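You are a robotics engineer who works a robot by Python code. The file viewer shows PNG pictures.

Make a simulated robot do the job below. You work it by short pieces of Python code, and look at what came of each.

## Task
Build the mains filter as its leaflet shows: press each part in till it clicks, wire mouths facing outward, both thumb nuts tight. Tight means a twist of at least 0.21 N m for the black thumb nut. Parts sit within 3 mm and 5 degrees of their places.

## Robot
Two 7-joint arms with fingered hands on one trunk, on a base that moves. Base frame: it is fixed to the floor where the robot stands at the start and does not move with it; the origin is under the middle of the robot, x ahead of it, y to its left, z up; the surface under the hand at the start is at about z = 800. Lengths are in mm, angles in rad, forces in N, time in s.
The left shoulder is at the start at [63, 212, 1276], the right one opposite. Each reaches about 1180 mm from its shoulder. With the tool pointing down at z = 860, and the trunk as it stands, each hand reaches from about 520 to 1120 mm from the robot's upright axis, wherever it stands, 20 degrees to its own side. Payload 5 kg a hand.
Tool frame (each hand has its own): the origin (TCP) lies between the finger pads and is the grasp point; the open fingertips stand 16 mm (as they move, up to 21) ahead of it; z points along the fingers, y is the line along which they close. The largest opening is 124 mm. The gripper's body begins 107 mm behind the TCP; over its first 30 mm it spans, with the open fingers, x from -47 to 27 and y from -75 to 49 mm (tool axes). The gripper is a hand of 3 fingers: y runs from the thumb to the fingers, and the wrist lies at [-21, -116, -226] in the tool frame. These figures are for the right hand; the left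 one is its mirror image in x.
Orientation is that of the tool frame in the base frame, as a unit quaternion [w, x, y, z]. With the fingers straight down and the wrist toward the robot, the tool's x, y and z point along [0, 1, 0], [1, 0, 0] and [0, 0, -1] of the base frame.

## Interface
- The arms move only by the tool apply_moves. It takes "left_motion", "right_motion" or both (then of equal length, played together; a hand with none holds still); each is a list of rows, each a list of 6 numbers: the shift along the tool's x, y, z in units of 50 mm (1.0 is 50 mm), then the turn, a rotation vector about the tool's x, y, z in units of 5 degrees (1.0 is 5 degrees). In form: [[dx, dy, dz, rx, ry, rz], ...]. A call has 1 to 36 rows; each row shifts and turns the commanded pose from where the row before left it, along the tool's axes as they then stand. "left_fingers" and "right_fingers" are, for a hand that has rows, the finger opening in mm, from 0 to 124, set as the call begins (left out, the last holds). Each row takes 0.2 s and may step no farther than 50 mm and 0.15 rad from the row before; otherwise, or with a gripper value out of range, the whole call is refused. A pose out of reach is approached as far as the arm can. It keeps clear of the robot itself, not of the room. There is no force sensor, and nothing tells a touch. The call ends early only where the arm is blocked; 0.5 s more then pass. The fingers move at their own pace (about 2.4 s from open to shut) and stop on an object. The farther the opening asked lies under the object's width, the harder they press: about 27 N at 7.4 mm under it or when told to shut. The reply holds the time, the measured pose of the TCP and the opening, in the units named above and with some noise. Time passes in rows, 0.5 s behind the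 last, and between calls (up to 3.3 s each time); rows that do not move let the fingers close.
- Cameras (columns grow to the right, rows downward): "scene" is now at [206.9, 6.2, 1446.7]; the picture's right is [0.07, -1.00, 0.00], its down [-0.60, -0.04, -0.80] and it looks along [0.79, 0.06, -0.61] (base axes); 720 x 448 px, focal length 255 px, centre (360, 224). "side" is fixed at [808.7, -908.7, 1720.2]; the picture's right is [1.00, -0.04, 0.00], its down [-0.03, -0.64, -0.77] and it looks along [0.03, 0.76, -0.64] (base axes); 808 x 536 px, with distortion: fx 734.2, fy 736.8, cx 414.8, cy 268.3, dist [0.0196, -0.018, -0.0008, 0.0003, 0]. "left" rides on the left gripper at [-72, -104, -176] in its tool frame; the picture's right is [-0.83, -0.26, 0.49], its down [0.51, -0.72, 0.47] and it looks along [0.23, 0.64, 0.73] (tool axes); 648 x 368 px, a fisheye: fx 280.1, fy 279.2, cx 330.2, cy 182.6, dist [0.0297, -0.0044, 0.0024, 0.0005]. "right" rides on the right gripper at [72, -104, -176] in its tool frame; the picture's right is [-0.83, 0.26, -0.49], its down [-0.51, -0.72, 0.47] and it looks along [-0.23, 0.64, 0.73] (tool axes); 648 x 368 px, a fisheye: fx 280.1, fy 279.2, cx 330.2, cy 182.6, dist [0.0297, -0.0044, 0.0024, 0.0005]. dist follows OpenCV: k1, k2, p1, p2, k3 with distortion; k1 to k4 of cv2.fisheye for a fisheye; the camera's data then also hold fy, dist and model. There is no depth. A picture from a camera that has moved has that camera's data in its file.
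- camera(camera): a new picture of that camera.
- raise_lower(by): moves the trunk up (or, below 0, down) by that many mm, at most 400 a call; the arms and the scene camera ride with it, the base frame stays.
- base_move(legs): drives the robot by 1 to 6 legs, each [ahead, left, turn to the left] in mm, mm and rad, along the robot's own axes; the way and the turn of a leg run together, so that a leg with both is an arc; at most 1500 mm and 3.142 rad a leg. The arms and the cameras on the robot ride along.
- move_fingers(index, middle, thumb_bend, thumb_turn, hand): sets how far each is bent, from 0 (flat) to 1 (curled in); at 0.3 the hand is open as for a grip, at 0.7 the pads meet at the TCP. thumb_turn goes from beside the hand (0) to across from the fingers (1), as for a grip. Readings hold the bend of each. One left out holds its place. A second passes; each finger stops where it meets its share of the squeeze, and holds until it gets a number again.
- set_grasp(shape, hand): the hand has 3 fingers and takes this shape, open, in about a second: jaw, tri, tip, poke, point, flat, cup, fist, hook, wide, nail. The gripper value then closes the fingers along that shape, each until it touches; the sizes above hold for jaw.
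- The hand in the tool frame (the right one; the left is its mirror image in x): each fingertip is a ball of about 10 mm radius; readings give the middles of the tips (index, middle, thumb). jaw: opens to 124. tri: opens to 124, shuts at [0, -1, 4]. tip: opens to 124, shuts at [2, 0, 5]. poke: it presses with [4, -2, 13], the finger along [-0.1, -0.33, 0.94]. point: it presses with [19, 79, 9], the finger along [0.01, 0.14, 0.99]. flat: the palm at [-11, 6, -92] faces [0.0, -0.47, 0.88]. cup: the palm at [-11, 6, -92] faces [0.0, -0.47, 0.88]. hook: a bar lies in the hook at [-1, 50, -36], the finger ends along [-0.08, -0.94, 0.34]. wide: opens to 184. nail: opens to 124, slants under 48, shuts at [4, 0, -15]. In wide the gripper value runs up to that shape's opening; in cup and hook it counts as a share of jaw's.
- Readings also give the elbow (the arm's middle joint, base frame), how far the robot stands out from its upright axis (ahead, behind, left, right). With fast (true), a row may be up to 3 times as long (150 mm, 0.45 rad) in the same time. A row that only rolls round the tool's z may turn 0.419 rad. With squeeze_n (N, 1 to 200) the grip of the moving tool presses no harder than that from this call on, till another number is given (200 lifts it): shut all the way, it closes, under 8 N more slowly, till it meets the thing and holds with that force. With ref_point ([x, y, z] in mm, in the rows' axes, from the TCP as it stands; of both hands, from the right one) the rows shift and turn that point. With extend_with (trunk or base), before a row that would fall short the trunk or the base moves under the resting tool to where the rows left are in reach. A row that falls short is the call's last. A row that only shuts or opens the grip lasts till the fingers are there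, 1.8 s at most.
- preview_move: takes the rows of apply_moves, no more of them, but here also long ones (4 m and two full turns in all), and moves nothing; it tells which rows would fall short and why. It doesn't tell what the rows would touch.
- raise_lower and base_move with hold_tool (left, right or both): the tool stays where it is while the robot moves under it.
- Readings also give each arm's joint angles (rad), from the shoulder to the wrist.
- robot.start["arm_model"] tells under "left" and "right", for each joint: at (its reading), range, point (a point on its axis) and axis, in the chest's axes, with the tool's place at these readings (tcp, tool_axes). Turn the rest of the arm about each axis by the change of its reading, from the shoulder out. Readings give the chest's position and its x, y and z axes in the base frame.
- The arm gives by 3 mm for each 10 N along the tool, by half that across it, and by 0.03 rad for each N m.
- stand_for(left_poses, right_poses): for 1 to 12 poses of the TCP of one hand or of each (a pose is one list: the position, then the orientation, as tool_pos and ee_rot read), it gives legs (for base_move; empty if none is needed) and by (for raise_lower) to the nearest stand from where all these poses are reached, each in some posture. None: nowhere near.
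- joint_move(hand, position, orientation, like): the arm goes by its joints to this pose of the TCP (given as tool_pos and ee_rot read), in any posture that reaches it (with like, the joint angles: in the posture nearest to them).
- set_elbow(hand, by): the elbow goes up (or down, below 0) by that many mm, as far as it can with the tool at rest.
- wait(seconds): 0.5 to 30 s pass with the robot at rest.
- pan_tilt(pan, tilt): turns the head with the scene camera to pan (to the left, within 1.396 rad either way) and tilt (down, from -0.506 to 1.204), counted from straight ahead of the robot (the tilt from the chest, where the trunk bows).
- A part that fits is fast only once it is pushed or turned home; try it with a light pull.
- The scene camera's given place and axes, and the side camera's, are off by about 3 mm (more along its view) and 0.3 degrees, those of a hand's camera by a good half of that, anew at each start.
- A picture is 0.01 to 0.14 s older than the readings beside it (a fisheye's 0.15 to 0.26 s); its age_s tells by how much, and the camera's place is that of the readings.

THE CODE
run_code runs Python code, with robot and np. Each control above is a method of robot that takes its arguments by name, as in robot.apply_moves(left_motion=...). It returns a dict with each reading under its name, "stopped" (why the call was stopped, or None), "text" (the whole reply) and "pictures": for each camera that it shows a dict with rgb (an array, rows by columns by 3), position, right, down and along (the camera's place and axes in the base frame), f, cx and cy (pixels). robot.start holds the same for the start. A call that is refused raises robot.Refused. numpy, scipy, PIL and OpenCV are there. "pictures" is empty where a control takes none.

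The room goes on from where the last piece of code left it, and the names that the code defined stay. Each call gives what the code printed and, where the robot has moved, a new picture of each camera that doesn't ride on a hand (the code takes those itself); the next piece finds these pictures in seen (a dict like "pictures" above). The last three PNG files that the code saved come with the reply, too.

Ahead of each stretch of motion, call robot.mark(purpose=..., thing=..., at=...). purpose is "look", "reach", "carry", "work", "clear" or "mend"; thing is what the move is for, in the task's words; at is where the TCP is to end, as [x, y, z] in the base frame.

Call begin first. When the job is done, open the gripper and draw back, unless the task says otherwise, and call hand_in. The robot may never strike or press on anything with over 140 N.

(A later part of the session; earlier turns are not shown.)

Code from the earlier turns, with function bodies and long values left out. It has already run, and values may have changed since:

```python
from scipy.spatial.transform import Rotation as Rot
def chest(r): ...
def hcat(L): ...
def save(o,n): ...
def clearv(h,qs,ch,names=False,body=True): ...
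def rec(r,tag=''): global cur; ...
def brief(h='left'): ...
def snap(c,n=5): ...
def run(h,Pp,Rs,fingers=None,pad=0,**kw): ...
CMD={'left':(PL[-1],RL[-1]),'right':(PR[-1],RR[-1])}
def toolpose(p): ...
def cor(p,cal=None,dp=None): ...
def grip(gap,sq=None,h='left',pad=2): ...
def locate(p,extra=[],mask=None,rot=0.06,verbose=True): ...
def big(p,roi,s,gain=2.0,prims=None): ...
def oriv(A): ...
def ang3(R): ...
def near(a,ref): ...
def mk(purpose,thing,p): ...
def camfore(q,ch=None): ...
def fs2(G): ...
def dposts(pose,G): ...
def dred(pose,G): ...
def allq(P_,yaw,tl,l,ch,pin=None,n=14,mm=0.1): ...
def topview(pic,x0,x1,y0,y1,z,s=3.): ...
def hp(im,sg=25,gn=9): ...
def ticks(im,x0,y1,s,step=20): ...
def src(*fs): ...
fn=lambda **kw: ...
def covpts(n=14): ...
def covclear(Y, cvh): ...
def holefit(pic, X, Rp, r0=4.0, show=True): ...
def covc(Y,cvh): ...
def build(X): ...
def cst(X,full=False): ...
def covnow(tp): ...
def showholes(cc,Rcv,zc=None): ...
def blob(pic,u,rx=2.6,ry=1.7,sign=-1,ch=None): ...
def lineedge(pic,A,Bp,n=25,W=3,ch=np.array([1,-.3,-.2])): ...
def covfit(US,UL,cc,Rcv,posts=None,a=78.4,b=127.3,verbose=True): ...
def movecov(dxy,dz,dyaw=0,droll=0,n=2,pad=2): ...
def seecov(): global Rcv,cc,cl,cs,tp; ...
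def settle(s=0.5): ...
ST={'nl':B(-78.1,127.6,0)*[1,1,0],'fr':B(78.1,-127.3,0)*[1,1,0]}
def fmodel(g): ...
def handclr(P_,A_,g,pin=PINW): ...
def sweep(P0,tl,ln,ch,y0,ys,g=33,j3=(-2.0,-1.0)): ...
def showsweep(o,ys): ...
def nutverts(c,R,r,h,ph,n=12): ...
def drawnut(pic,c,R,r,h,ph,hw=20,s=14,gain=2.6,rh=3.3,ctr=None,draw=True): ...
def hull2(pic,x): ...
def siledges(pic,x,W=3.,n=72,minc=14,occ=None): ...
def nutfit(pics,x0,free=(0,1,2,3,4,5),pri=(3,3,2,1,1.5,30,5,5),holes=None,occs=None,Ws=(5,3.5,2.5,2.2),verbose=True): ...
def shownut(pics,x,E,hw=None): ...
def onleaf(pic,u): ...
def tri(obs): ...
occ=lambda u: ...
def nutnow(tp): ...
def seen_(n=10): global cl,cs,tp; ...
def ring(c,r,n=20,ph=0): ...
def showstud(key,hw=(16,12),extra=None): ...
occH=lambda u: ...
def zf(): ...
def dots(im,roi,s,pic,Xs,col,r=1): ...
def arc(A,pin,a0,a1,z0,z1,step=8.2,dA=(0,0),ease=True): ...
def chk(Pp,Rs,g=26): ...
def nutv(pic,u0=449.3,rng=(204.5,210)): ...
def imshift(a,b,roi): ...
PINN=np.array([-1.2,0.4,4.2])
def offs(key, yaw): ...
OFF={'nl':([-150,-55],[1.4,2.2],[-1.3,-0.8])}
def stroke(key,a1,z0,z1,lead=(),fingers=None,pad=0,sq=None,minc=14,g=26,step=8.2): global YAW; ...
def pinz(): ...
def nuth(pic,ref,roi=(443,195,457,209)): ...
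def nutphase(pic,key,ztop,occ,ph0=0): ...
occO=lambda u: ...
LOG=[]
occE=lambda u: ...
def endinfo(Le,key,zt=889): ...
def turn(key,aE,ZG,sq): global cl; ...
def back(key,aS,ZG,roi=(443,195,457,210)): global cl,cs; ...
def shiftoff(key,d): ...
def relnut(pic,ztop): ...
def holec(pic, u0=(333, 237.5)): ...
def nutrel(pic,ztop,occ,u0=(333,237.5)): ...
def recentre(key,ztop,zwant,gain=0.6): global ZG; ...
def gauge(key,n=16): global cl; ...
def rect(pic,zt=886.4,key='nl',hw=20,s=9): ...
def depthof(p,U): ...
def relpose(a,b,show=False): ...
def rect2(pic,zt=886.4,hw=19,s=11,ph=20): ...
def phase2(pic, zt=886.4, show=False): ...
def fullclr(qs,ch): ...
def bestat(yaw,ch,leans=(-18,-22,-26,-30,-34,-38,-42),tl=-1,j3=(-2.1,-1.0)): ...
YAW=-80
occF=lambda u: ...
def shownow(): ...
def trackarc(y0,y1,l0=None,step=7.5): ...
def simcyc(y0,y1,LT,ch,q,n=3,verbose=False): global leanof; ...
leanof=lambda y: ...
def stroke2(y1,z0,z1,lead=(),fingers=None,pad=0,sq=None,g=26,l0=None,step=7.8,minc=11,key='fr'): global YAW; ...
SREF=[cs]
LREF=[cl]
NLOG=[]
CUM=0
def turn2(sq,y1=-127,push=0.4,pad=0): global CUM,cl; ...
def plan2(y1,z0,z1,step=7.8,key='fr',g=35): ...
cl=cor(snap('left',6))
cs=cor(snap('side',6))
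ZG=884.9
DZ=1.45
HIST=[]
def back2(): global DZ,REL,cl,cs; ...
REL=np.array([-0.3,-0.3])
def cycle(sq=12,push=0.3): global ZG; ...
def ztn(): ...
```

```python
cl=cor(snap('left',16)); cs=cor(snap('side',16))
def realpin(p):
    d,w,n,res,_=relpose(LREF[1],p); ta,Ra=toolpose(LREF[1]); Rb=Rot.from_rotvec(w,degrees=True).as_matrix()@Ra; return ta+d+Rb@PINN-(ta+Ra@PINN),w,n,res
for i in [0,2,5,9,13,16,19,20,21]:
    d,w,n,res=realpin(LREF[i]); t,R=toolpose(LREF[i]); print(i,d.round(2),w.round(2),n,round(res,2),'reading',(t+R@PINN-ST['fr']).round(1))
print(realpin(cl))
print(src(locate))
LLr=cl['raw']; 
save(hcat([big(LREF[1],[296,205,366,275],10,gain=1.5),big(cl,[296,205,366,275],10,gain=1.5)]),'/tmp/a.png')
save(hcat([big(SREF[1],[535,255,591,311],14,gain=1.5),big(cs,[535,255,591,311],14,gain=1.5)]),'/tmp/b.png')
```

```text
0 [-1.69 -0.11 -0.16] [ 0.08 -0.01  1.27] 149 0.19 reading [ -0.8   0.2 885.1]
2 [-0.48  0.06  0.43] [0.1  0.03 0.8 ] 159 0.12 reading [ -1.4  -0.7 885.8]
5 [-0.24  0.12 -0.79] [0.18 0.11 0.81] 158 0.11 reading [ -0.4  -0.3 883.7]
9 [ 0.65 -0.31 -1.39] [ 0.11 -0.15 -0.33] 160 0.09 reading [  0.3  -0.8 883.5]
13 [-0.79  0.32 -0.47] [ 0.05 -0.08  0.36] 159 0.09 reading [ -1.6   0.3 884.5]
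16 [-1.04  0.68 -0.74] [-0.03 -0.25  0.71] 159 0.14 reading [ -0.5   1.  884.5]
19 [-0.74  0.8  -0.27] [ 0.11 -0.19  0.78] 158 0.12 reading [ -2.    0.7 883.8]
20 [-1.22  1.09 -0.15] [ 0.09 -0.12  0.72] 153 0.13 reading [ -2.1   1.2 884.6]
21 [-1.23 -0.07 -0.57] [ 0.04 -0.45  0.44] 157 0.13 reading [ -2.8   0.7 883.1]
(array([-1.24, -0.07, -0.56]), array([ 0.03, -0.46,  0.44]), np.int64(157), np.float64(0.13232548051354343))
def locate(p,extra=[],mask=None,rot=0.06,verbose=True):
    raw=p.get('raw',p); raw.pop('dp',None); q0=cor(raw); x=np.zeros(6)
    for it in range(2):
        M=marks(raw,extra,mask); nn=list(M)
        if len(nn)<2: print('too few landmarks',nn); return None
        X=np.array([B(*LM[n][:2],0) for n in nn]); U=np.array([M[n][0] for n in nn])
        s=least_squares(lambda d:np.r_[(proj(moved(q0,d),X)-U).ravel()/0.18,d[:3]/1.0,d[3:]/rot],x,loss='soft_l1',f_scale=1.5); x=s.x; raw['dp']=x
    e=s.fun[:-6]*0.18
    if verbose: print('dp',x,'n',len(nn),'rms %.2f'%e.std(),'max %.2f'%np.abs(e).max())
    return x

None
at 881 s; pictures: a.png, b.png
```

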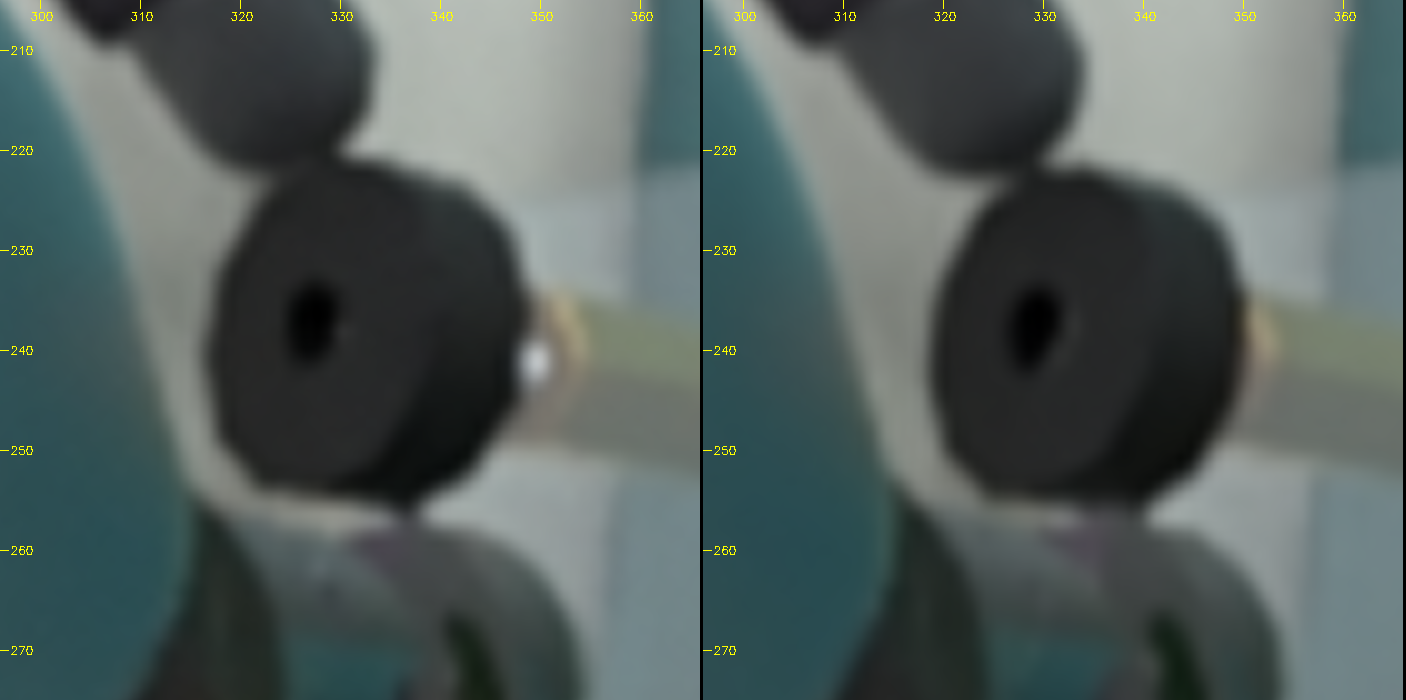

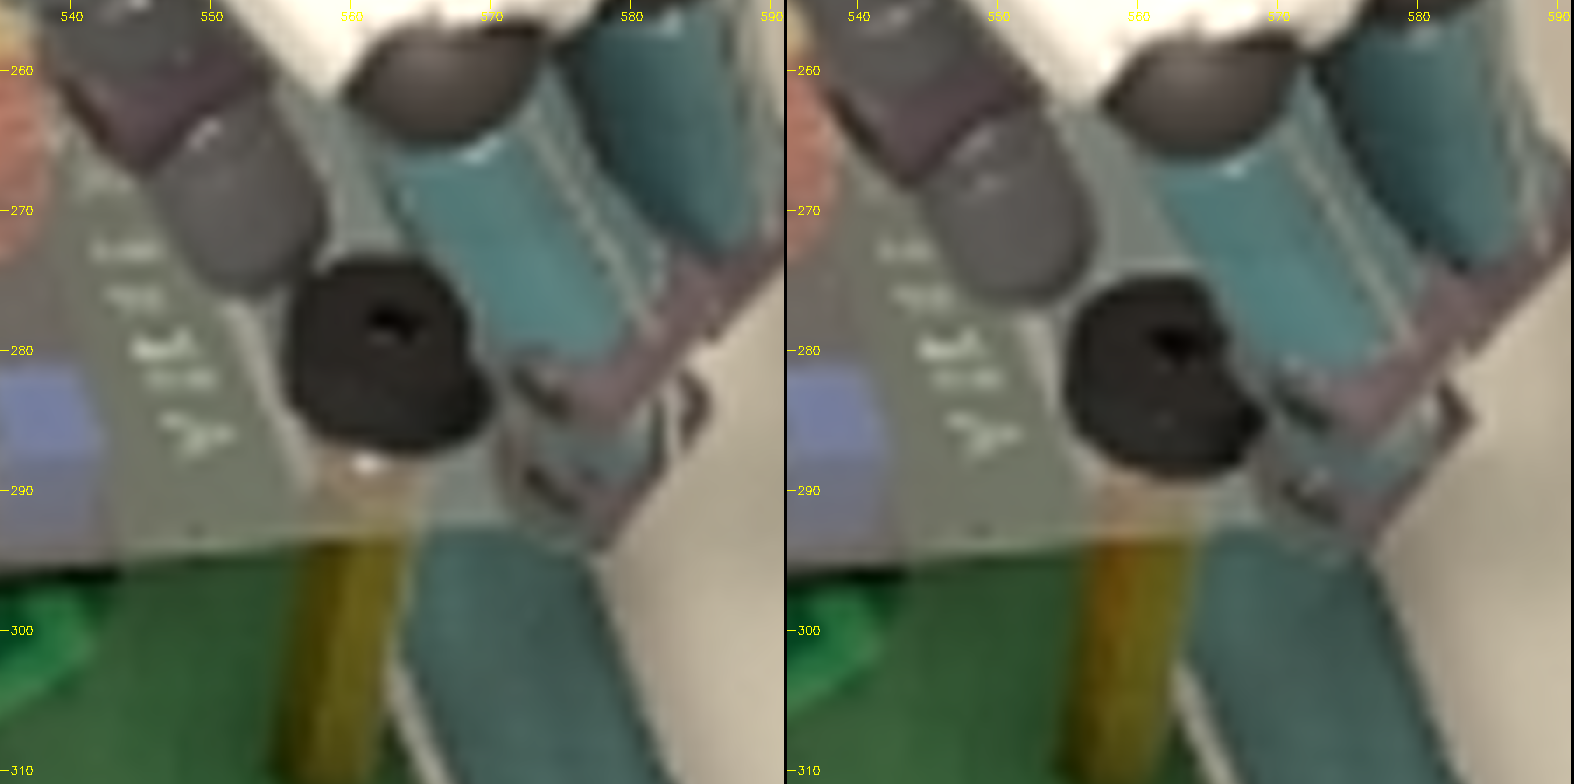

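```python
REL=np.array([-1.6,-0.1]); DZ=0.8
for i in range(2):
    if not cycle(sq=11): break
    print('      real',realpin(cl)[0].round(2)); d=realpin(cl)[0]; DZ=885.0+d[2]-ZG; REL=np.array([0.6,0.0])+d[:2]
save(hcat([big(NLOG[-3],[300,205,380,275],10,gain=1.5),big(NLOG[-1],[300,205,380,275],10,gain=1.5)]),'/tmp/a.png')
print(ZG,OFF['fr'])
```

```text
end  cum 1562 idx [-1.  21.   5.3] thb [ -1.4 -22.6   2.2] pin [ -0.7   1.1 884.8] J3 -1.40 clr 15 wrist/Bwall
      hole at end [329.5 238.7]
open rel [ 0.58 -0.29] hole [330.6 237.5] phase 10.1 pin [ -0.2   0.8 884.5] filt 884.7 zt 886.8 side [-0.13  1.5 ] J3 -1.92 J6 -0.37 clr 16 pip/Bwall
      real [-0.25 -0.08 -0.21]
end  cum 1633 idx [-2.5 21.7  5.5] thb [ -1.4 -22.    3.2] pin [  0.5   2.  883.4] J3 -1.39 clr 16 wrist/Bwall
      hole at end [324.7 238.4]
open rel [-0.43  1.03] hole [329.8 236.1] phase 9.9 pin [ -1.7   0.8 884.3] filt 884.6 zt 886.6 side [-0.15  1.59] J3 -1.94 J6 -0.36 clr 17 pip/Bwall
      real [-1.36  1.27 -0.23]
883.6060067138806 ([-127, -56], [np.float64(0.3644264693602366), np.float64(0.3644264693602366)], [np.float64(-1.487690949357743), np.float64(-1.487690949357743)])
at 897 s; pictures: scene, side, a.png
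```

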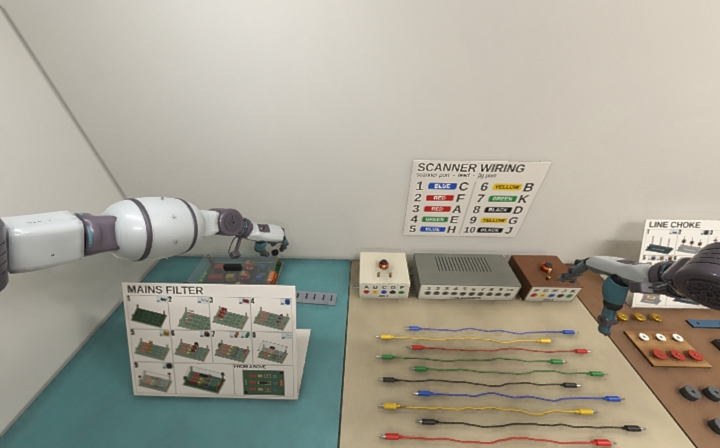

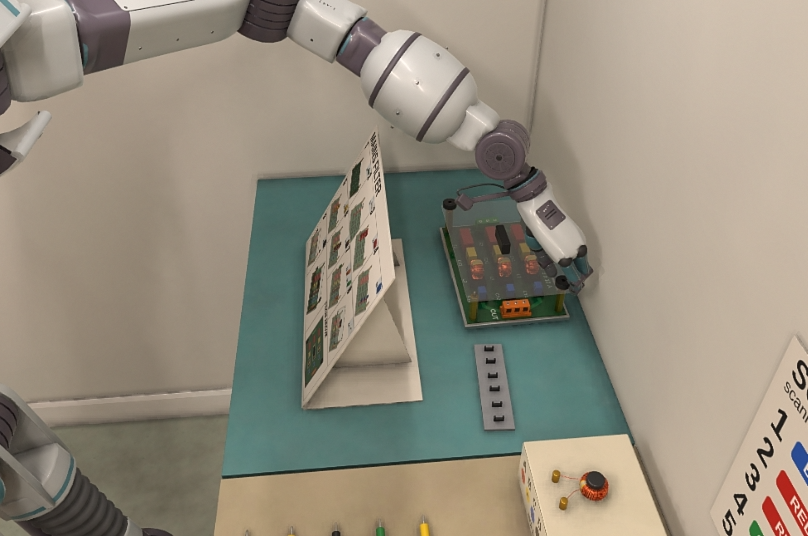

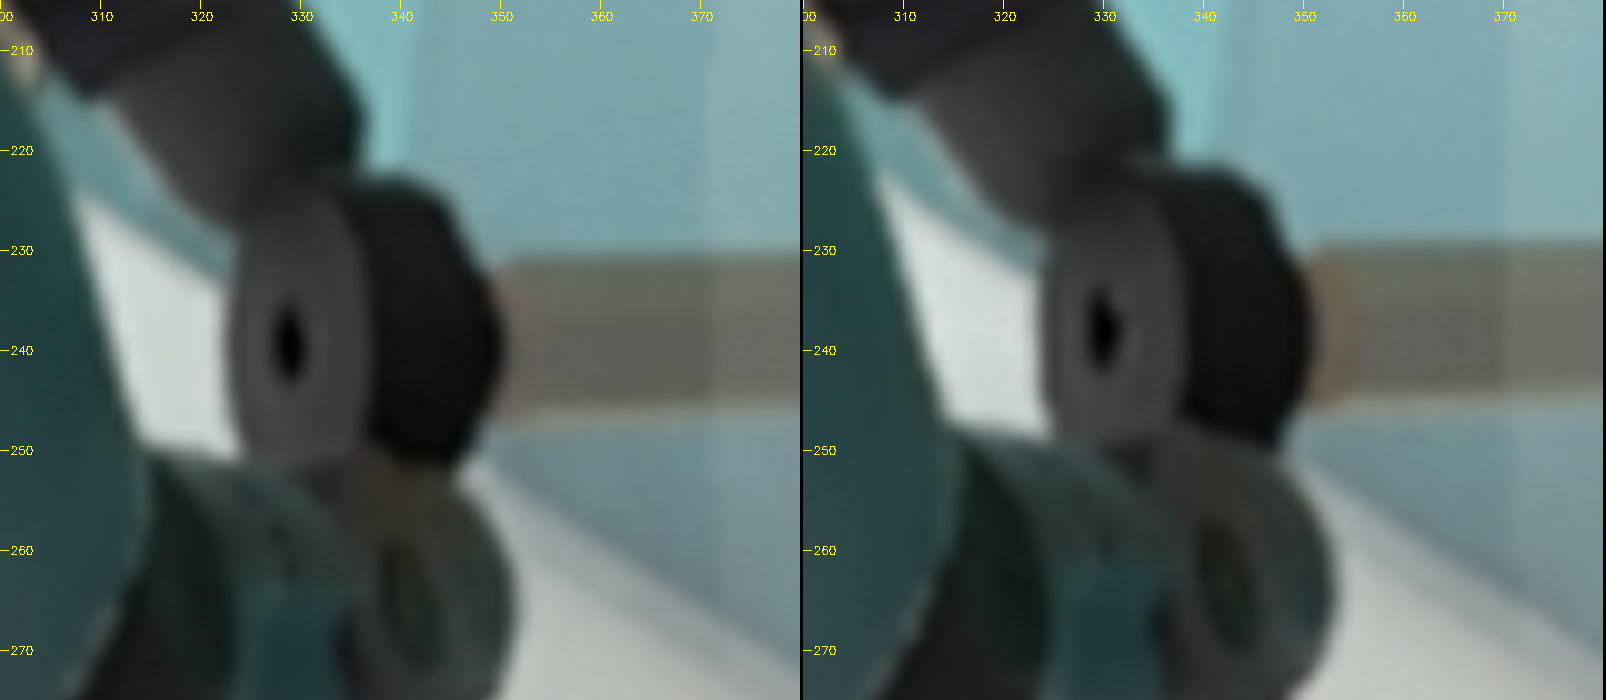

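```python
cl=cor(snap('left',16)); OPEN0=cl; print('phase',phase2(cl,886.6),nutrel(cl,886.6,occO,u0=blob(cl,(330,236),3.6,3.6))[:2])
ZG-=0.35; shiftoff('fr',(0.2,-0.6))
mk('work','thumb nut',ST['fr']+[0,0,888]); y0=YAW
stroke2(-89,ZG-0.2,ZG-0.3,lead=(ZG,ZG-0.1,ZG-0.2,ZG-0.2),fingers=0,sq=27,pad=1,step=6.5); CUM+=y0+89
brief(); gauge('fr'); G1=cl; cs=cor(snap('side',10))
save(hcat([big(OPEN0,[296,205,366,275],10,gain=1.5),big(cl,[296,205,366,275],10,gain=1.5)]),'/tmp/a.png')
```

```text
phase (np.float64(11.2), np.float64(0.13), np.float64(0.23)) (array([ -0.05,   0.97, 884.27]), np.float64(9.930116651471828))
t 900.2 stop None | left [1109.5, 34.5, 890.4] gap 19.8 q [ 1.36  0.89 -1.54  1.12  2.23 -0.85 -1.85] E [631.7, 221.8, 1252.1] clr 38 palm/Bwall chest [306.1, -341.8, 1373.7]
yaw -89.0 e_tool [-0.32 -2.49 -2.76] lag [ 0.01 -0.37 -0.36] idx [-6.8 19.5  5.6] thb [ -7.7 -20.1   2.8] gap 19.8 nut phase 6.7 rel [ -0.74  -1.21 885.35]
at 900 s; pictures: scene, side, a.png
```

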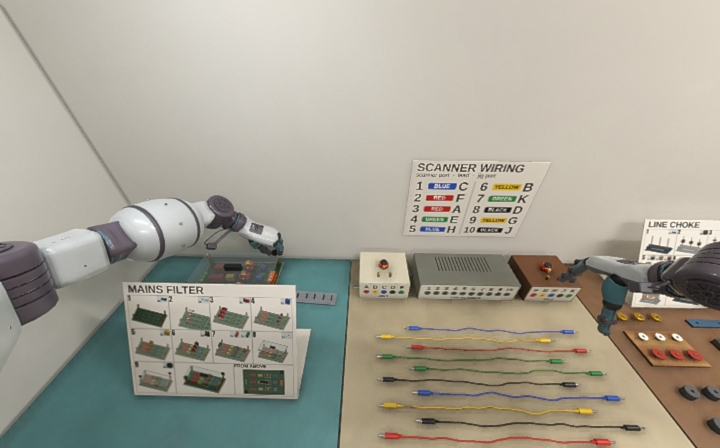

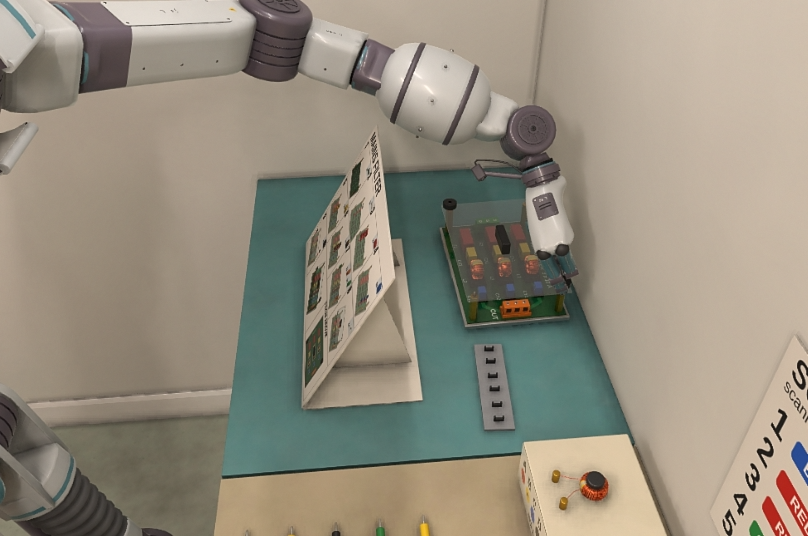

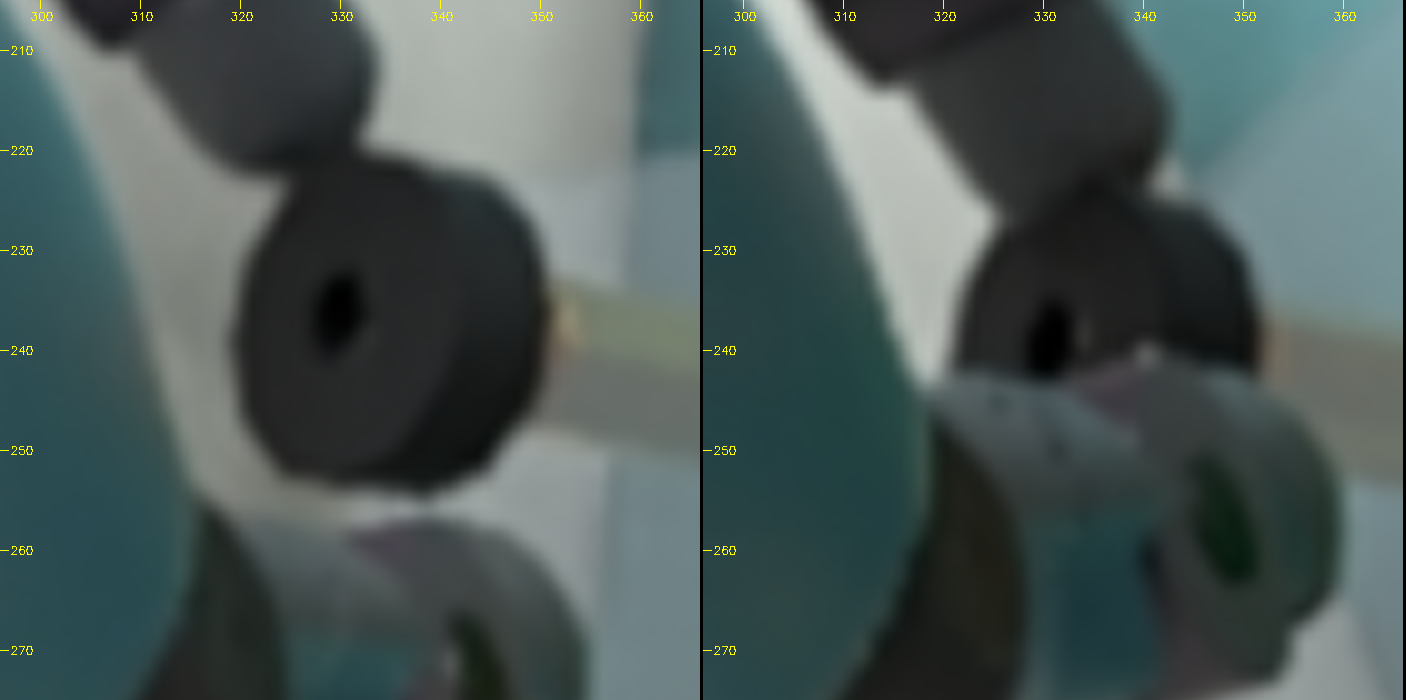

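```python
mk('work','thumb nut',ST['fr']+[0,0,888])
G1=cor(snap('left',16))
grip(35,pad=2); O1=cor(snap('left',16)); cs=cor(snap('side',12)); cl=O1; brief()
print(relpose(O1,G1)); print(np.array(cur['left_fingertips']))
u=blob(O1,(330,238),3,3.6); print(u,'phase',phase2(O1,886.5),nutrel(O1,886.5,occO,u0=u)[:2])
r_=nutrel(O1,886.5,occO,u0=u); save(hcat([big(G1,[296,205,366,275],10,gain=1.5),big(O1,[296,205,366,275],10,gain=1.5)]),'/tmp/a.png')
save(shownut([cor(O1['raw'],dp=np.zeros(6))],r_[2],r_[3]),'/tmp/b.png')
```

```text
t 901.9 stop None | left [1110.1, 34.7, 888.1] gap 35.9 q [ 1.36  0.89 -1.54  1.12  2.24 -0.85 -1.85] E [631.6, 220.0, 1248.6] clr 38 palm/Bwall chest [306.1, -341.8, 1374.0]
(array([-1.24, -0.41,  1.71]), array([-0.03, -0.01,  0.4 ]), np.int64(278), np.float64(0.15278605203744178), array([-0.52,  0.43, -2.05]))
[[ -1.9  28.1   5. ]
 [ 13.   -5.4 -56.5]
 [  1.1 -29.5   3.9]]
[329.42 238.01] phase (np.float64(10.3), np.float64(0.02), np.float64(0.11)) (array([ -0.7 ,   0.26, 884.99]), np.float64(8.014077616165764))
at 902 s; pictures: scene, side, a.png, b.png
```

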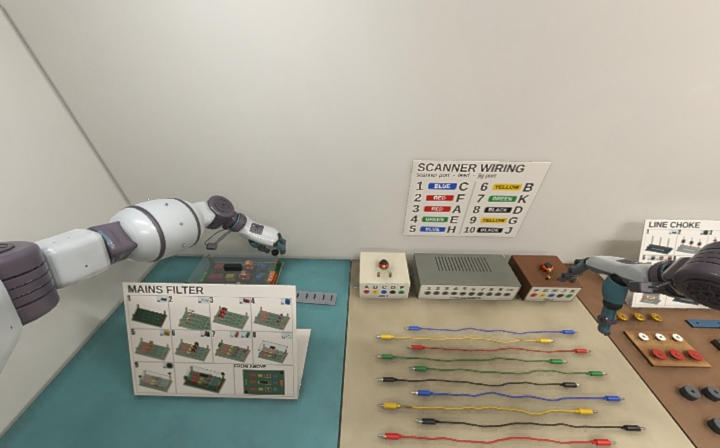

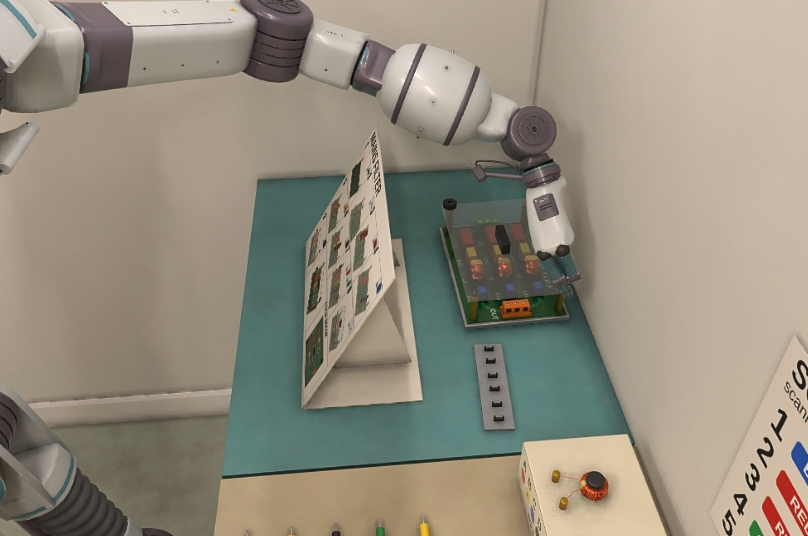

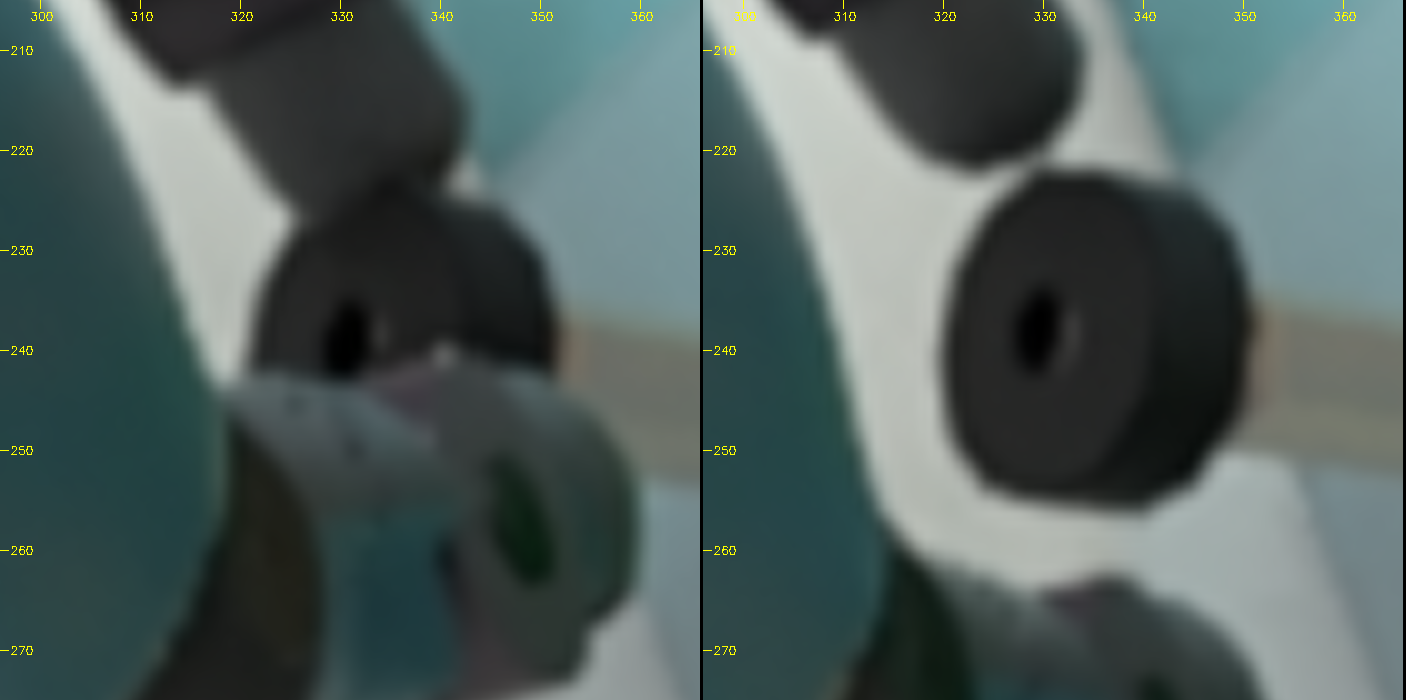

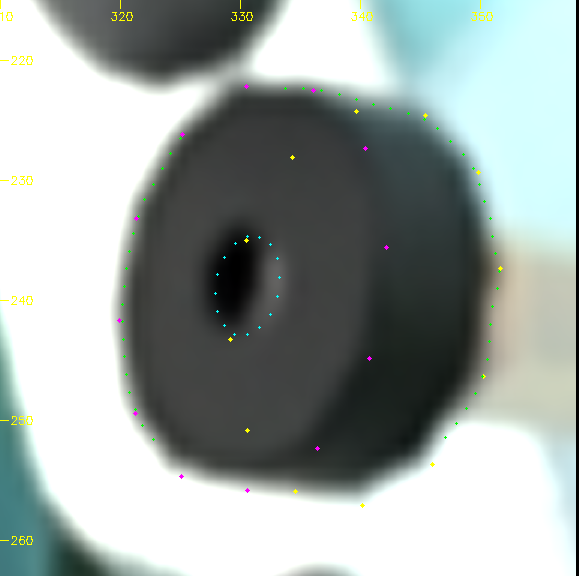

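```python
for i,L in enumerate(LOG):
    if L['left_tool_pos'][0]<1000 or i>len(LOG)-6:
        w=L['left_ee_rot']; R=Rot.from_quat([w[1],w[2],w[3],w[0]]).as_matrix(); T=np.array(L['left_fingertips'])
        print(i,L['clock'],L['tag'],L['left_shape'],L['left_tool_pos'],near(ang3(R),-100).round(0),L['left_finger_gap'],T[0],T[2])
print(cur['text'])
```

```text
0 552.5 rows tip [934.3, 272.9, 889.1] [-160.   -1.   10.] 23.7 [-2.  20.9  5.3] [ -0.3 -20.5   3.7]
1 557.4 rows tip [935.7, 277.2, 888.6] [-40.  -1.  10.] 37.4 [-1.2 28.2  5.8] [  0.1 -29.3   3.1]
Traceback (most recent call last):
  File "code503", line 2, in <module>
    if L['left_tool_pos'][0]<1000 or i>len(LOG)-6:
       ~^^^^^^^^^^^^^^^^^
KeyError: 'left_tool_pos'
at 902 s; pictures: none, as the robot has not moved
```

```python
for i,L in enumerate(LOG):
    if not isinstance(L,dict) or 'left_tool_pos' not in L: continue
    if L['left_tool_pos'][0]<1000 or i>len(LOG)-6:
        w=L['left_ee_rot']; R=Rot.from_quat([w[1],w[2],w[3],w[0]]).as_matrix(); T=np.array(L['left_fingertips'])
        print(i,L['clock'],L['tag'],L['left_shape'],L['left_tool_pos'],near(ang3(R),-100).round(0),L['left_finger_gap'],T[0],T[2])
print(cur['text'])
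```

```text
0 552.5 rows tip [934.3, 272.9, 889.1] [-160.   -1.   10.] 23.7 [-2.  20.9  5.3] [ -0.3 -20.5   3.7]
1 557.4 rows tip [935.7, 277.2, 888.6] [-40.  -1.  10.] 37.4 [-1.2 28.2  5.8] [  0.1 -29.3   3.1]
3 562.2 rows tip [934.1, 273.7, 889.6] [-160.   -1.   10.] 22.5 [-1.7 20.2  4.7] [  0.9 -21.5   3.9]
4 567.1 rows tip [934.4, 278.0, 889.8] [-40.  -1.  10.] 38.9 [-0.6 27.8  4.7] [ -0.2 -29.1   3.2]
6 571.9 rows tip [934.3, 273.6, 886.9] [-160.   -1.   10.] 26.8 [-2.3 22.4  5. ] [  1.6 -20.7   3.7]
7 577.0 rows tip [934.2, 278.9, 888.5] [-40.  -1.  10.] 38.1 [-1.3 27.8  4.8] [ -0.5 -28.2   3.3]
9 581.8 rows tip [934.8, 272.8, 889.1] [-160.   -1.   10.] 24.4 [-1.8 21.3  5. ] [  1.1 -19.    3.4]
10 586.6 rows tip [934.2, 278.8, 890.6] [-40.  -1.  10.] 35.0 [-1.7 28.   4.6] [  0.  -29.5   4.2]
11 591.6 rows tip [934.6, 271.9, 889.9] [-160.   -1.   10.] 21.4 [-2.7 21.6  4.8] [  1.3 -20.5   2.8]
12 596.5 rows tip [935.6, 278.1, 890.8] [-40.  -1.  10.] 36.5 [-1.3 28.5  5.1] [ -0.1 -29.7   3.8]
13 601.3 rows tip [935.0, 272.1, 889.2] [-160.   -1.   10.] 22.7 [-2.3 20.5  4.6] [  1.  -19.8   3.6]
14 606.3 rows tip [935.0, 279.6, 891.8] [-40.  -1.  10.] 35.3 [-1.5 28.   5.2] [  0.7 -28.1   3.3]
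15 611.3 rows tip [936.1, 272.7, 890.7] [-160.   -1.   10.] 23.8 [-2.2 22.2  5. ] [  1.6 -19.3   3.2]
16 616.2 rows tip [936.1, 279.3, 890.4] [-40.  -1.  10.] 37.8 [-1.  28.6  5.7] [ -0.2 -28.5   3.3]
17 621.1 rows tip [935.0, 271.4, 891.7] [-160.   -1.   10.] 21.4 [-2.6 20.8  5. ] [  0.5 -18.2   2.2]
18 626.0 rows tip [935.3, 279.8, 890.0] [-40.  -1.  10.] 36.7 [-1.3 28.2  4.5] [  0.5 -28.5   4.8]
19 630.9 rows tip [935.5, 271.2, 892.0] [-160.   -1.   10.] 22.9 [-2.  22.3  4.4] [  0.6 -20.8   3.2]
20 635.9 rows tip [936.7, 279.4, 890.5] [-40.  -1.  10.] 35.9 [-0.8 28.2  5. ] [ -0.2 -29.1   3.3]
21 640.9 rows tip [934.1, 273.2, 893.6] [-160.   -1.   10.] 20.5 [-1.4 20.5  5.8] [  0.  -19.8   3.2]
22 646.1 rows tip [937.1, 279.1, 888.5] [-40.  -1.  10.] 36.9 [-0.3 28.1  5.2] [  0.2 -27.9   2.8]
23 650.3 rows tip [932.9, 273.6, 887.3] [-160.   -1.   10.] 22.5 [-1.9 20.6  4.9] [ -2.8 -21.7   3. ]
24 655.2 rows tip [934.8, 279.1, 887.4] [-40.  -1.  10.] 34.7 [-0.9 28.4  4.5] [ -0.4 -29.4   3.4]
25 660.1 rows tip [929.2, 281.0, 886.1] [-160.   -1.   11.] 22.2 [-2.  18.2  5.5] [ -3.6 -20.4   2.8]
26 662.1 rows tip [933.3, 275.1, 886.8] [-160.   -1.   10.] 39.2 [-1.8 28.4  5.6] [  0.6 -30.5   3. ]
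27 664.2 rows tip [933.6, 275.2, 886.6] [-116.   -1.   10.] 39.3 [-1.8 28.4  5.6] [  0.6 -30.5   3. ]
28 666.1 grip tip [933.2, 275.4, 886.6] [-116.   -1.   10.] 23.2 [-1.8 19.3  4.9] [  0.3 -20.9   3.7]
29 667.2 rows tip [933.6, 274.7, 886.4] [-122.   -1.   10.] 23.0 [-1.8 19.3  4.9] [ -1.1 -20.9   3.2]
30 668.7 rows tip [934.3, 274.8, 886.3] [-131.   -1.   10.] 23.0 [-1.8 19.3  4.9] [ -3.2 -21.7   3.5]
31 670.4 rows tip [932.1, 276.0, 886.0] [-143.   -1.   10.] 22.6 [-3.6 19.4  5.1] [ -2.9 -21.2   3.5]
32 672.2 rows tip [934.6, 274.7, 887.4] [-143.   -1.   10.] 38.3 [-1.8 29.4  5. ] [  0.3 -29.7   3.6]
33 674.1 rows tip [934.8, 275.2, 888.7] [-104.   -1.   10.] 38.3 [-1.8 29.4  5. ] [  0.3 -29.7   3.6]
34 677.7 rows tip [935.3, 275.1, 887.3] [-119.   -1.   10.] 22.4 [-1.8 20.2  5.4] [ -4.3 -21.2   2.8]
35 679.3 rows tip [935.0, 274.8, 887.3] [-128.   -1.   10.] 22.0 [-1.8 20.2  5.4] [ -4.3 -21.2   2.8]
36 681.3 rows tip [933.9, 274.9, 886.7] [-129.   -1.   10.] 38.5 [-0.9 29.1  5.3] [ -0.4 -30.5   4.2]
37 682.6 rows tip [935.4, 276.2, 888.1] [-105.   -1.   10.] 38.5 [-0.9 29.1  5.3] [ -0.4 -30.5   4.2]
38 686.4 rows tip [931.7, 277.3, 886.7] [-140.   -1.   10.] 23.3 [-1.6 20.2  4. ] [ -3.  -20.2   3.1]
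39 688.2 rows tip [932.8, 275.2, 887.9] [-140.   -1.   10.] 40.8 [-0.9 29.2  4.7] [  1.1 -30.6   3.2]
40 692.7 rows tip [560.5, 317.6, 855.9] [-37.  -1. -12.] 40.0 [-0.9 29.2  4.7] [  0.1 -29.8   3.3]
41 694.4 rows tip [561.8, 318.5, 816.9] [-37.  -1. -12.] 39.9 [-0.9 29.2  4.7] [  0.1 -29.8   3.3]
42 696.3 rows tip [562.1, 319.5, 817.0] [-37.  -1. -12.] 25.0 [-2.3 19.8  5.1] [  0.7 -21.9   2.8]
43 697.4 rows tip [569.1, 320.3, 846.8] [-37.  -1. -12.] 25.9 [-1.5 21.4  4.5] [ -0.4 -23.4   3.5]
92 888.8 rows tip [1110.5, 35.9, 887.8] [-56.  -1. -19.] 35.6 [-1.8 26.9  4.8] [ -0.1 -27.8   3.1]
93 892.9 rows tip [1109.5, 35.5, 888.1] [-127.   -1.  -38.] 22.4 [-2.5 21.7  5.5] [ -1.4 -22.    3.2]
94 897.1 rows tip [1109.6, 35.1, 888.2] [-56.  -1. -19.] 34.4 [-0.8 27.2  6.2] [  0.1 -28.8   3.1]
95 900.2 rows tip [1109.5, 34.5, 890.4] [-89.  -1. -22.] 19.8 [-6.8 19.5  5.6] [ -7.7 -20.1   2.8]
96 901.9 grip tip [1110.1, 34.7, 888.1] [-90.  -1. -22.] 35.9 [-1.9 28.1  5. ] [  1.1 -29.5   3.9]
clock: 901.9
left_tool_pos: [1110.1, 34.7, 888.1]
left_ee_rot: [0.009, 0.981, 0.006, 0.192]
left_finger_gap: 35.9
left_shape: tip
left_bend: [0.57, 0.93, 0.58, 1.0]
left_fingertips: [[-1.9, 28.1, 5.0], [13.0, -5.4, -56.5], [1.1, -29.5, 3.9]]
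left_joint angles: [1.363, 0.887, -1.543, 1.121, 2.236, -0.852, -1.85]
left_elbow: [631.6, 220.0, 1248.6]
right_tool_pos: [850.1, -851.6, 1031.7]
right_ee_rot: [0.003, 0.706, 0.708, 0.0]
right_finger_gap: 123.7
right_shape: jaw
right_bend: [0.3, 0.3, 0.3, 0.97]
right_fingertips: [[9.1, 71.3, 4.3], [-16.1, 72.9, 5.8], [-0.4, -72.2, 1.6]]
right_joint angles: [0.838, 1.642, -0.974, 2.075, -2.089, 0.735, -2.443]
right_elbow: [342.0, -1031.6, 1385.7]
left joints allow a turn about the tool's z of: [1.92, -1.396]
trunk travel left (down, up): [-553.0, 11.0]
robot x, y, heading: [311.7, -339.6, -0.004]
stands out: [818.0, 260.0, 653.0, 770.0]
chest position: [306.1, -341.8, 1374.0]
chest axes: [[0.9867, 0.0032, -0.1627], [-0.0032, 1.0, 0.0001], [0.1627, 0.0004, 0.9867]]
head pan, tilt: [0.07, 0.651]
at 902 s; pictures: none, as the robot has not moved
```

```python
def twistrows(y0,y1,l0,l1,z0,z1,n,dxy=(0,0)):
    w_=np.ones(n); 
    if n>2: w_[0]=w_[-1]=0.6
    f=np.cumsum(w_)/w_.sum(); A_=np.c_[y0+(y1-y0)*f,np.full(n,-1.),l0+(l1-l0)*f]; Rs=list(oriv(A_))
    Pp=[np.r_[ST['fr'][:2]+offs('fr',-90)+dxy,z0+(z1-z0)*t]-R_@PINN for t,R_ in zip(f,Rs)]; return Pp,Rs
print(ang3(CMD['left'][1]),CMD['left'][0]+CMD['left'][1]@PINN-ST['fr'],ZG,offs('fr',-90))
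for l in (-19,-21,-23):
    Pp,Rs=twistrows(-83,-108,l,l,884.3,884.3,6,dxy=-offs('fr',-90)+[0.5,0]); chk(Pp,Rs)
O1b=cor(snap('left',24))
for p in (O1,O1b):
    for zt in (886.2,886.5,886.8):
        print(zt,nutrel(p,zt,occO,u0=blob(p,(330,238),3,3.6))[:2],phase2(p,zt))
print([ (round(nutrel(p,886.7,occO,u0=blob(p,(330,237),3.6,3.6))[1],1),phase2(p,886.7)) for p in LREF[-2:]+[OPEN0]])
```

```text
[-89.    -1.   -21.62] [  0.56  -2.09 882.96] 883.2560067138805 [ 0.56 -2.09]
rows 6 clr 8 wrist/Bwall fingers 24 margin 0.58 [ 1.38  0.75 -1.52  0.85  2.28 -1.22 -2.16]
rows 6 clr 15 wrist/Bwall fingers 25 margin 0.58 [ 1.37  0.77 -1.51  0.88  2.28 -1.19 -2.18]
rows 6 clr 23 wrist/Bwall fingers 26 margin 0.58 [ 1.36  0.79 -1.49  0.91  2.29 -1.16 -2.2 ]
886.2 (array([ -0.96,   0.52, 884.99]), np.float64(7.556114353428576)) (np.float64(9.9), np.float64(0.03), np.float64(0.11))
886.5 (array([ -0.7 ,   0.26, 884.99]), np.float64(8.014077616165764)) (np.float64(10.3), np.float64(0.02), np.float64(0.11))
886.8 (array([ -0.43,   0.02, 884.99]), np.float64(7.768543618789477)) (np.float64(10.3), np.float64(0.02), np.float64(0.11))
886.2 (array([ -0.96,   0.53, 884.99]), np.float64(7.411676745251486)) (np.float64(11.6), np.float64(0.03), np.float64(0.12))
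886.5 (array([ -0.69,   0.29, 884.99]), np.float64(7.109757635924285)) (np.float64(12.4), np.float64(0.03), np.float64(0.11))
886.8 (array([ -0.43,   0.03, 884.99]), np.float64(7.689302318737142)) (np.float64(12.5), np.float64(0.03), np.float64(0.11))
[(np.float64(10.1), (np.float64(10.8), np.float64(0.09), np.float64(0.35))), (np.float64(10.2), (np.float64(12.1), np.float64(0.14), np.float64(0.24))), (np.float64(10.0), (np.float64(11.2), np.float64(0.13), np.float64(0.23)))]
at 902 s; pictures: none, as the robot has not moved
```

```python
z=882.96-0.3; shiftoff('fr',(1.1,-0.2))
mk('reach','thumb nut',ST['fr']+[0,0,888])
Pp,Rs=twistrows(-89,-84,-21.62,-23,z,z,1); run('left',Pp,Rs,None,0); YAW=-84
O2=cor(snap('left',8)); print('open',nutrel(O2,886.5,occO,u0=blob(O2,(330,238),3,3.6))[:2])
mk('work','thumb nut',ST['fr']+[0,0,888])
P2,R2=twistrows(-84,-108,-23,-23,z,z,6)
run('left',Pp*4+P2,Rs*4+R2,0,3,squeeze_n=27); YAW=-108
brief(); gauge('fr'); G2=cl
save(hcat([big(O2,[296,205,366,275],10,gain=1.5),big(G2,[296,205,366,275],10,gain=1.5)]),'/tmp/a.png')
```

```text
open (array([  1.3 ,  -1.26, 883.94]), np.float64(6.7080548549766705))
t 906.3 stop None | left [1105.0, 40.5, 884.0] gap 13.6 q [ 1.36  0.79 -1.5   0.92  2.27 -1.17 -2.19] E [665.9, 185.9, 1238.0] clr 23 wrist/Bwall chest [305.8, -339.9, 1373.3]
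yaw -108.0 e_tool [-7.47 -3.48 -3.24] lag [ 0.7   0.45 -0.56] idx [-5.3  5.2  2.1] thb [ -3.3 -12.4   1.3] gap 13.6 nut phase 23.7 rel [ -2.59   0.76 882.78]
at 907 s; pictures: scene, side, a.png
```

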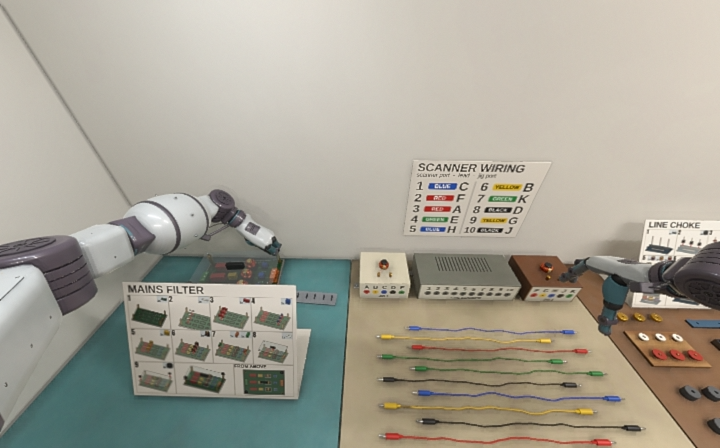

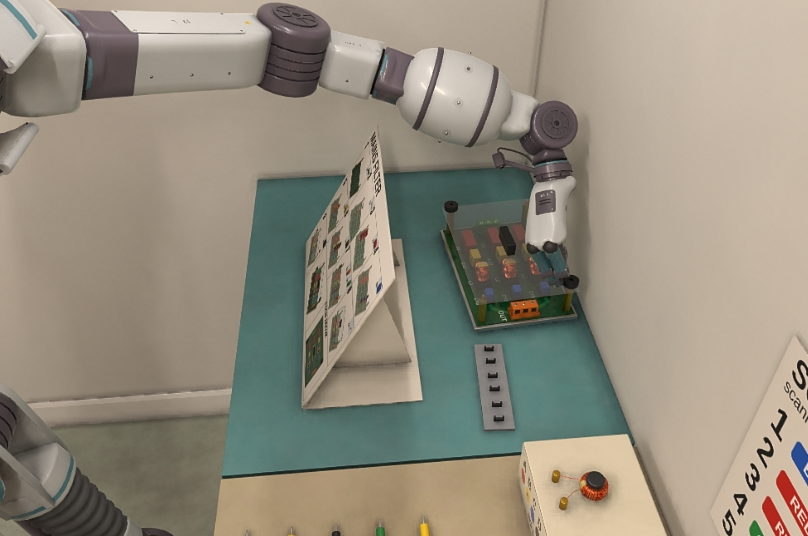

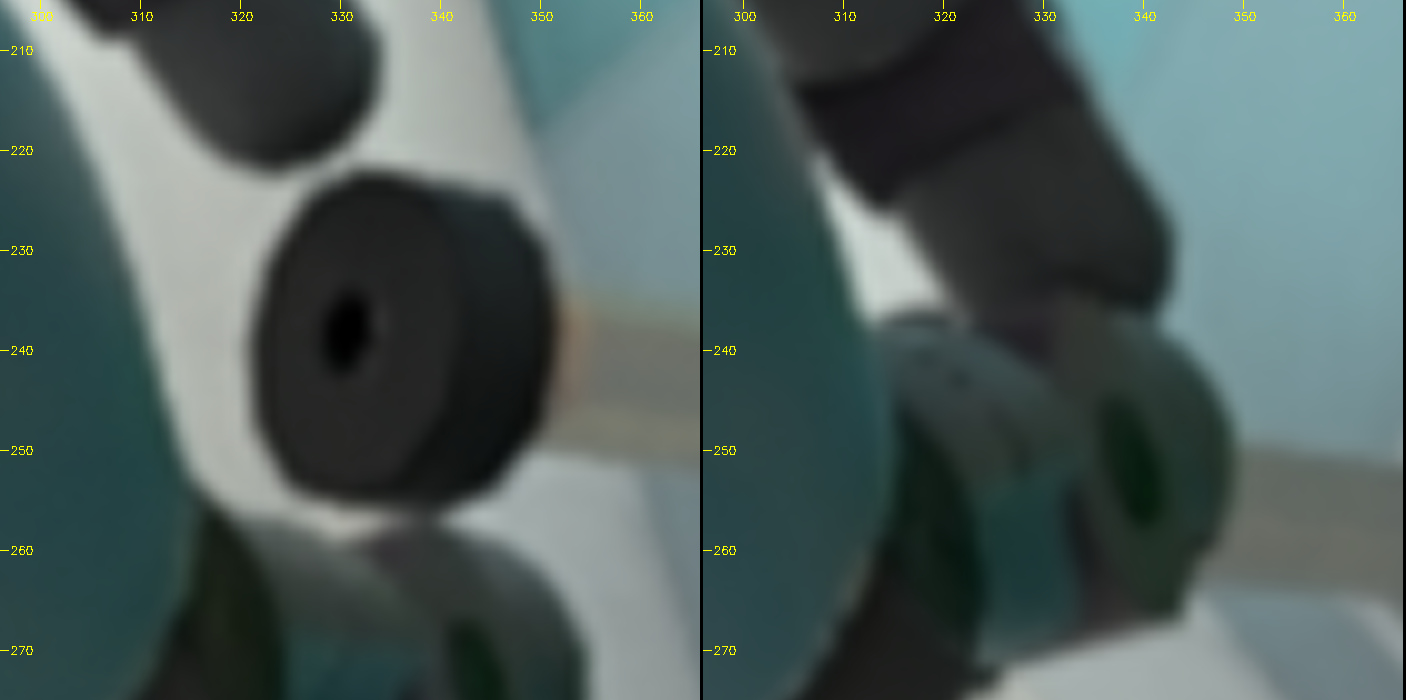

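```python
cs=cor(snap('side',16)); cl=cor(snap('left',12)); print(cur['text'][:600]); print(CMD['left'][0],toolpose(cl)[0])
save(hcat([big(SREF[-1],[430,180,610,345],5,gain=1.2),big(cs,[430,180,610,345],5,gain=1.2)]),'/tmp/a.png')
save(big(cl,[0,0,648,368],2.5),'/tmp/b.png')
```

```text
clock: 906.3
left_tool_pos: [1105.0, 40.5, 884.0]
left_ee_rot: [0.035, 0.969, -0.157, 0.185]
left_finger_gap: 13.6
left_shape: tip
left_bend: [0.72, 1.0, 0.65, 1.0]
left_fingertips: [[-5.3, 5.2, 2.1], [11.9, -2.1, -70.9], [-3.3, -12.4, 1.3]]
left_joint angles: [1.365, 0.792, -1.499, 0.915, 2.271, -1.173, -2.185]
left_elbow: [665.9, 185.9, 1238.0]
right_tool_pos: [848.8, -850.3, 1032.5]
right_ee_rot: [0.004, 0.706, 0.708, 0.0]
right_finger_gap: 123.7
right_shape: jaw
right_bend: [0.3, 0.3, 0.3, 0.97]
right_fingertips: [[9.1, 71.3, 4.3], [-16.1, 72.9, 5.8], [-0.4, -72.2, 1.6]]
right_joint angles
[1111.95   33.37  886.99] [1105.47   39.04  887.26]
at 907 s; pictures: a.png, b.png
```

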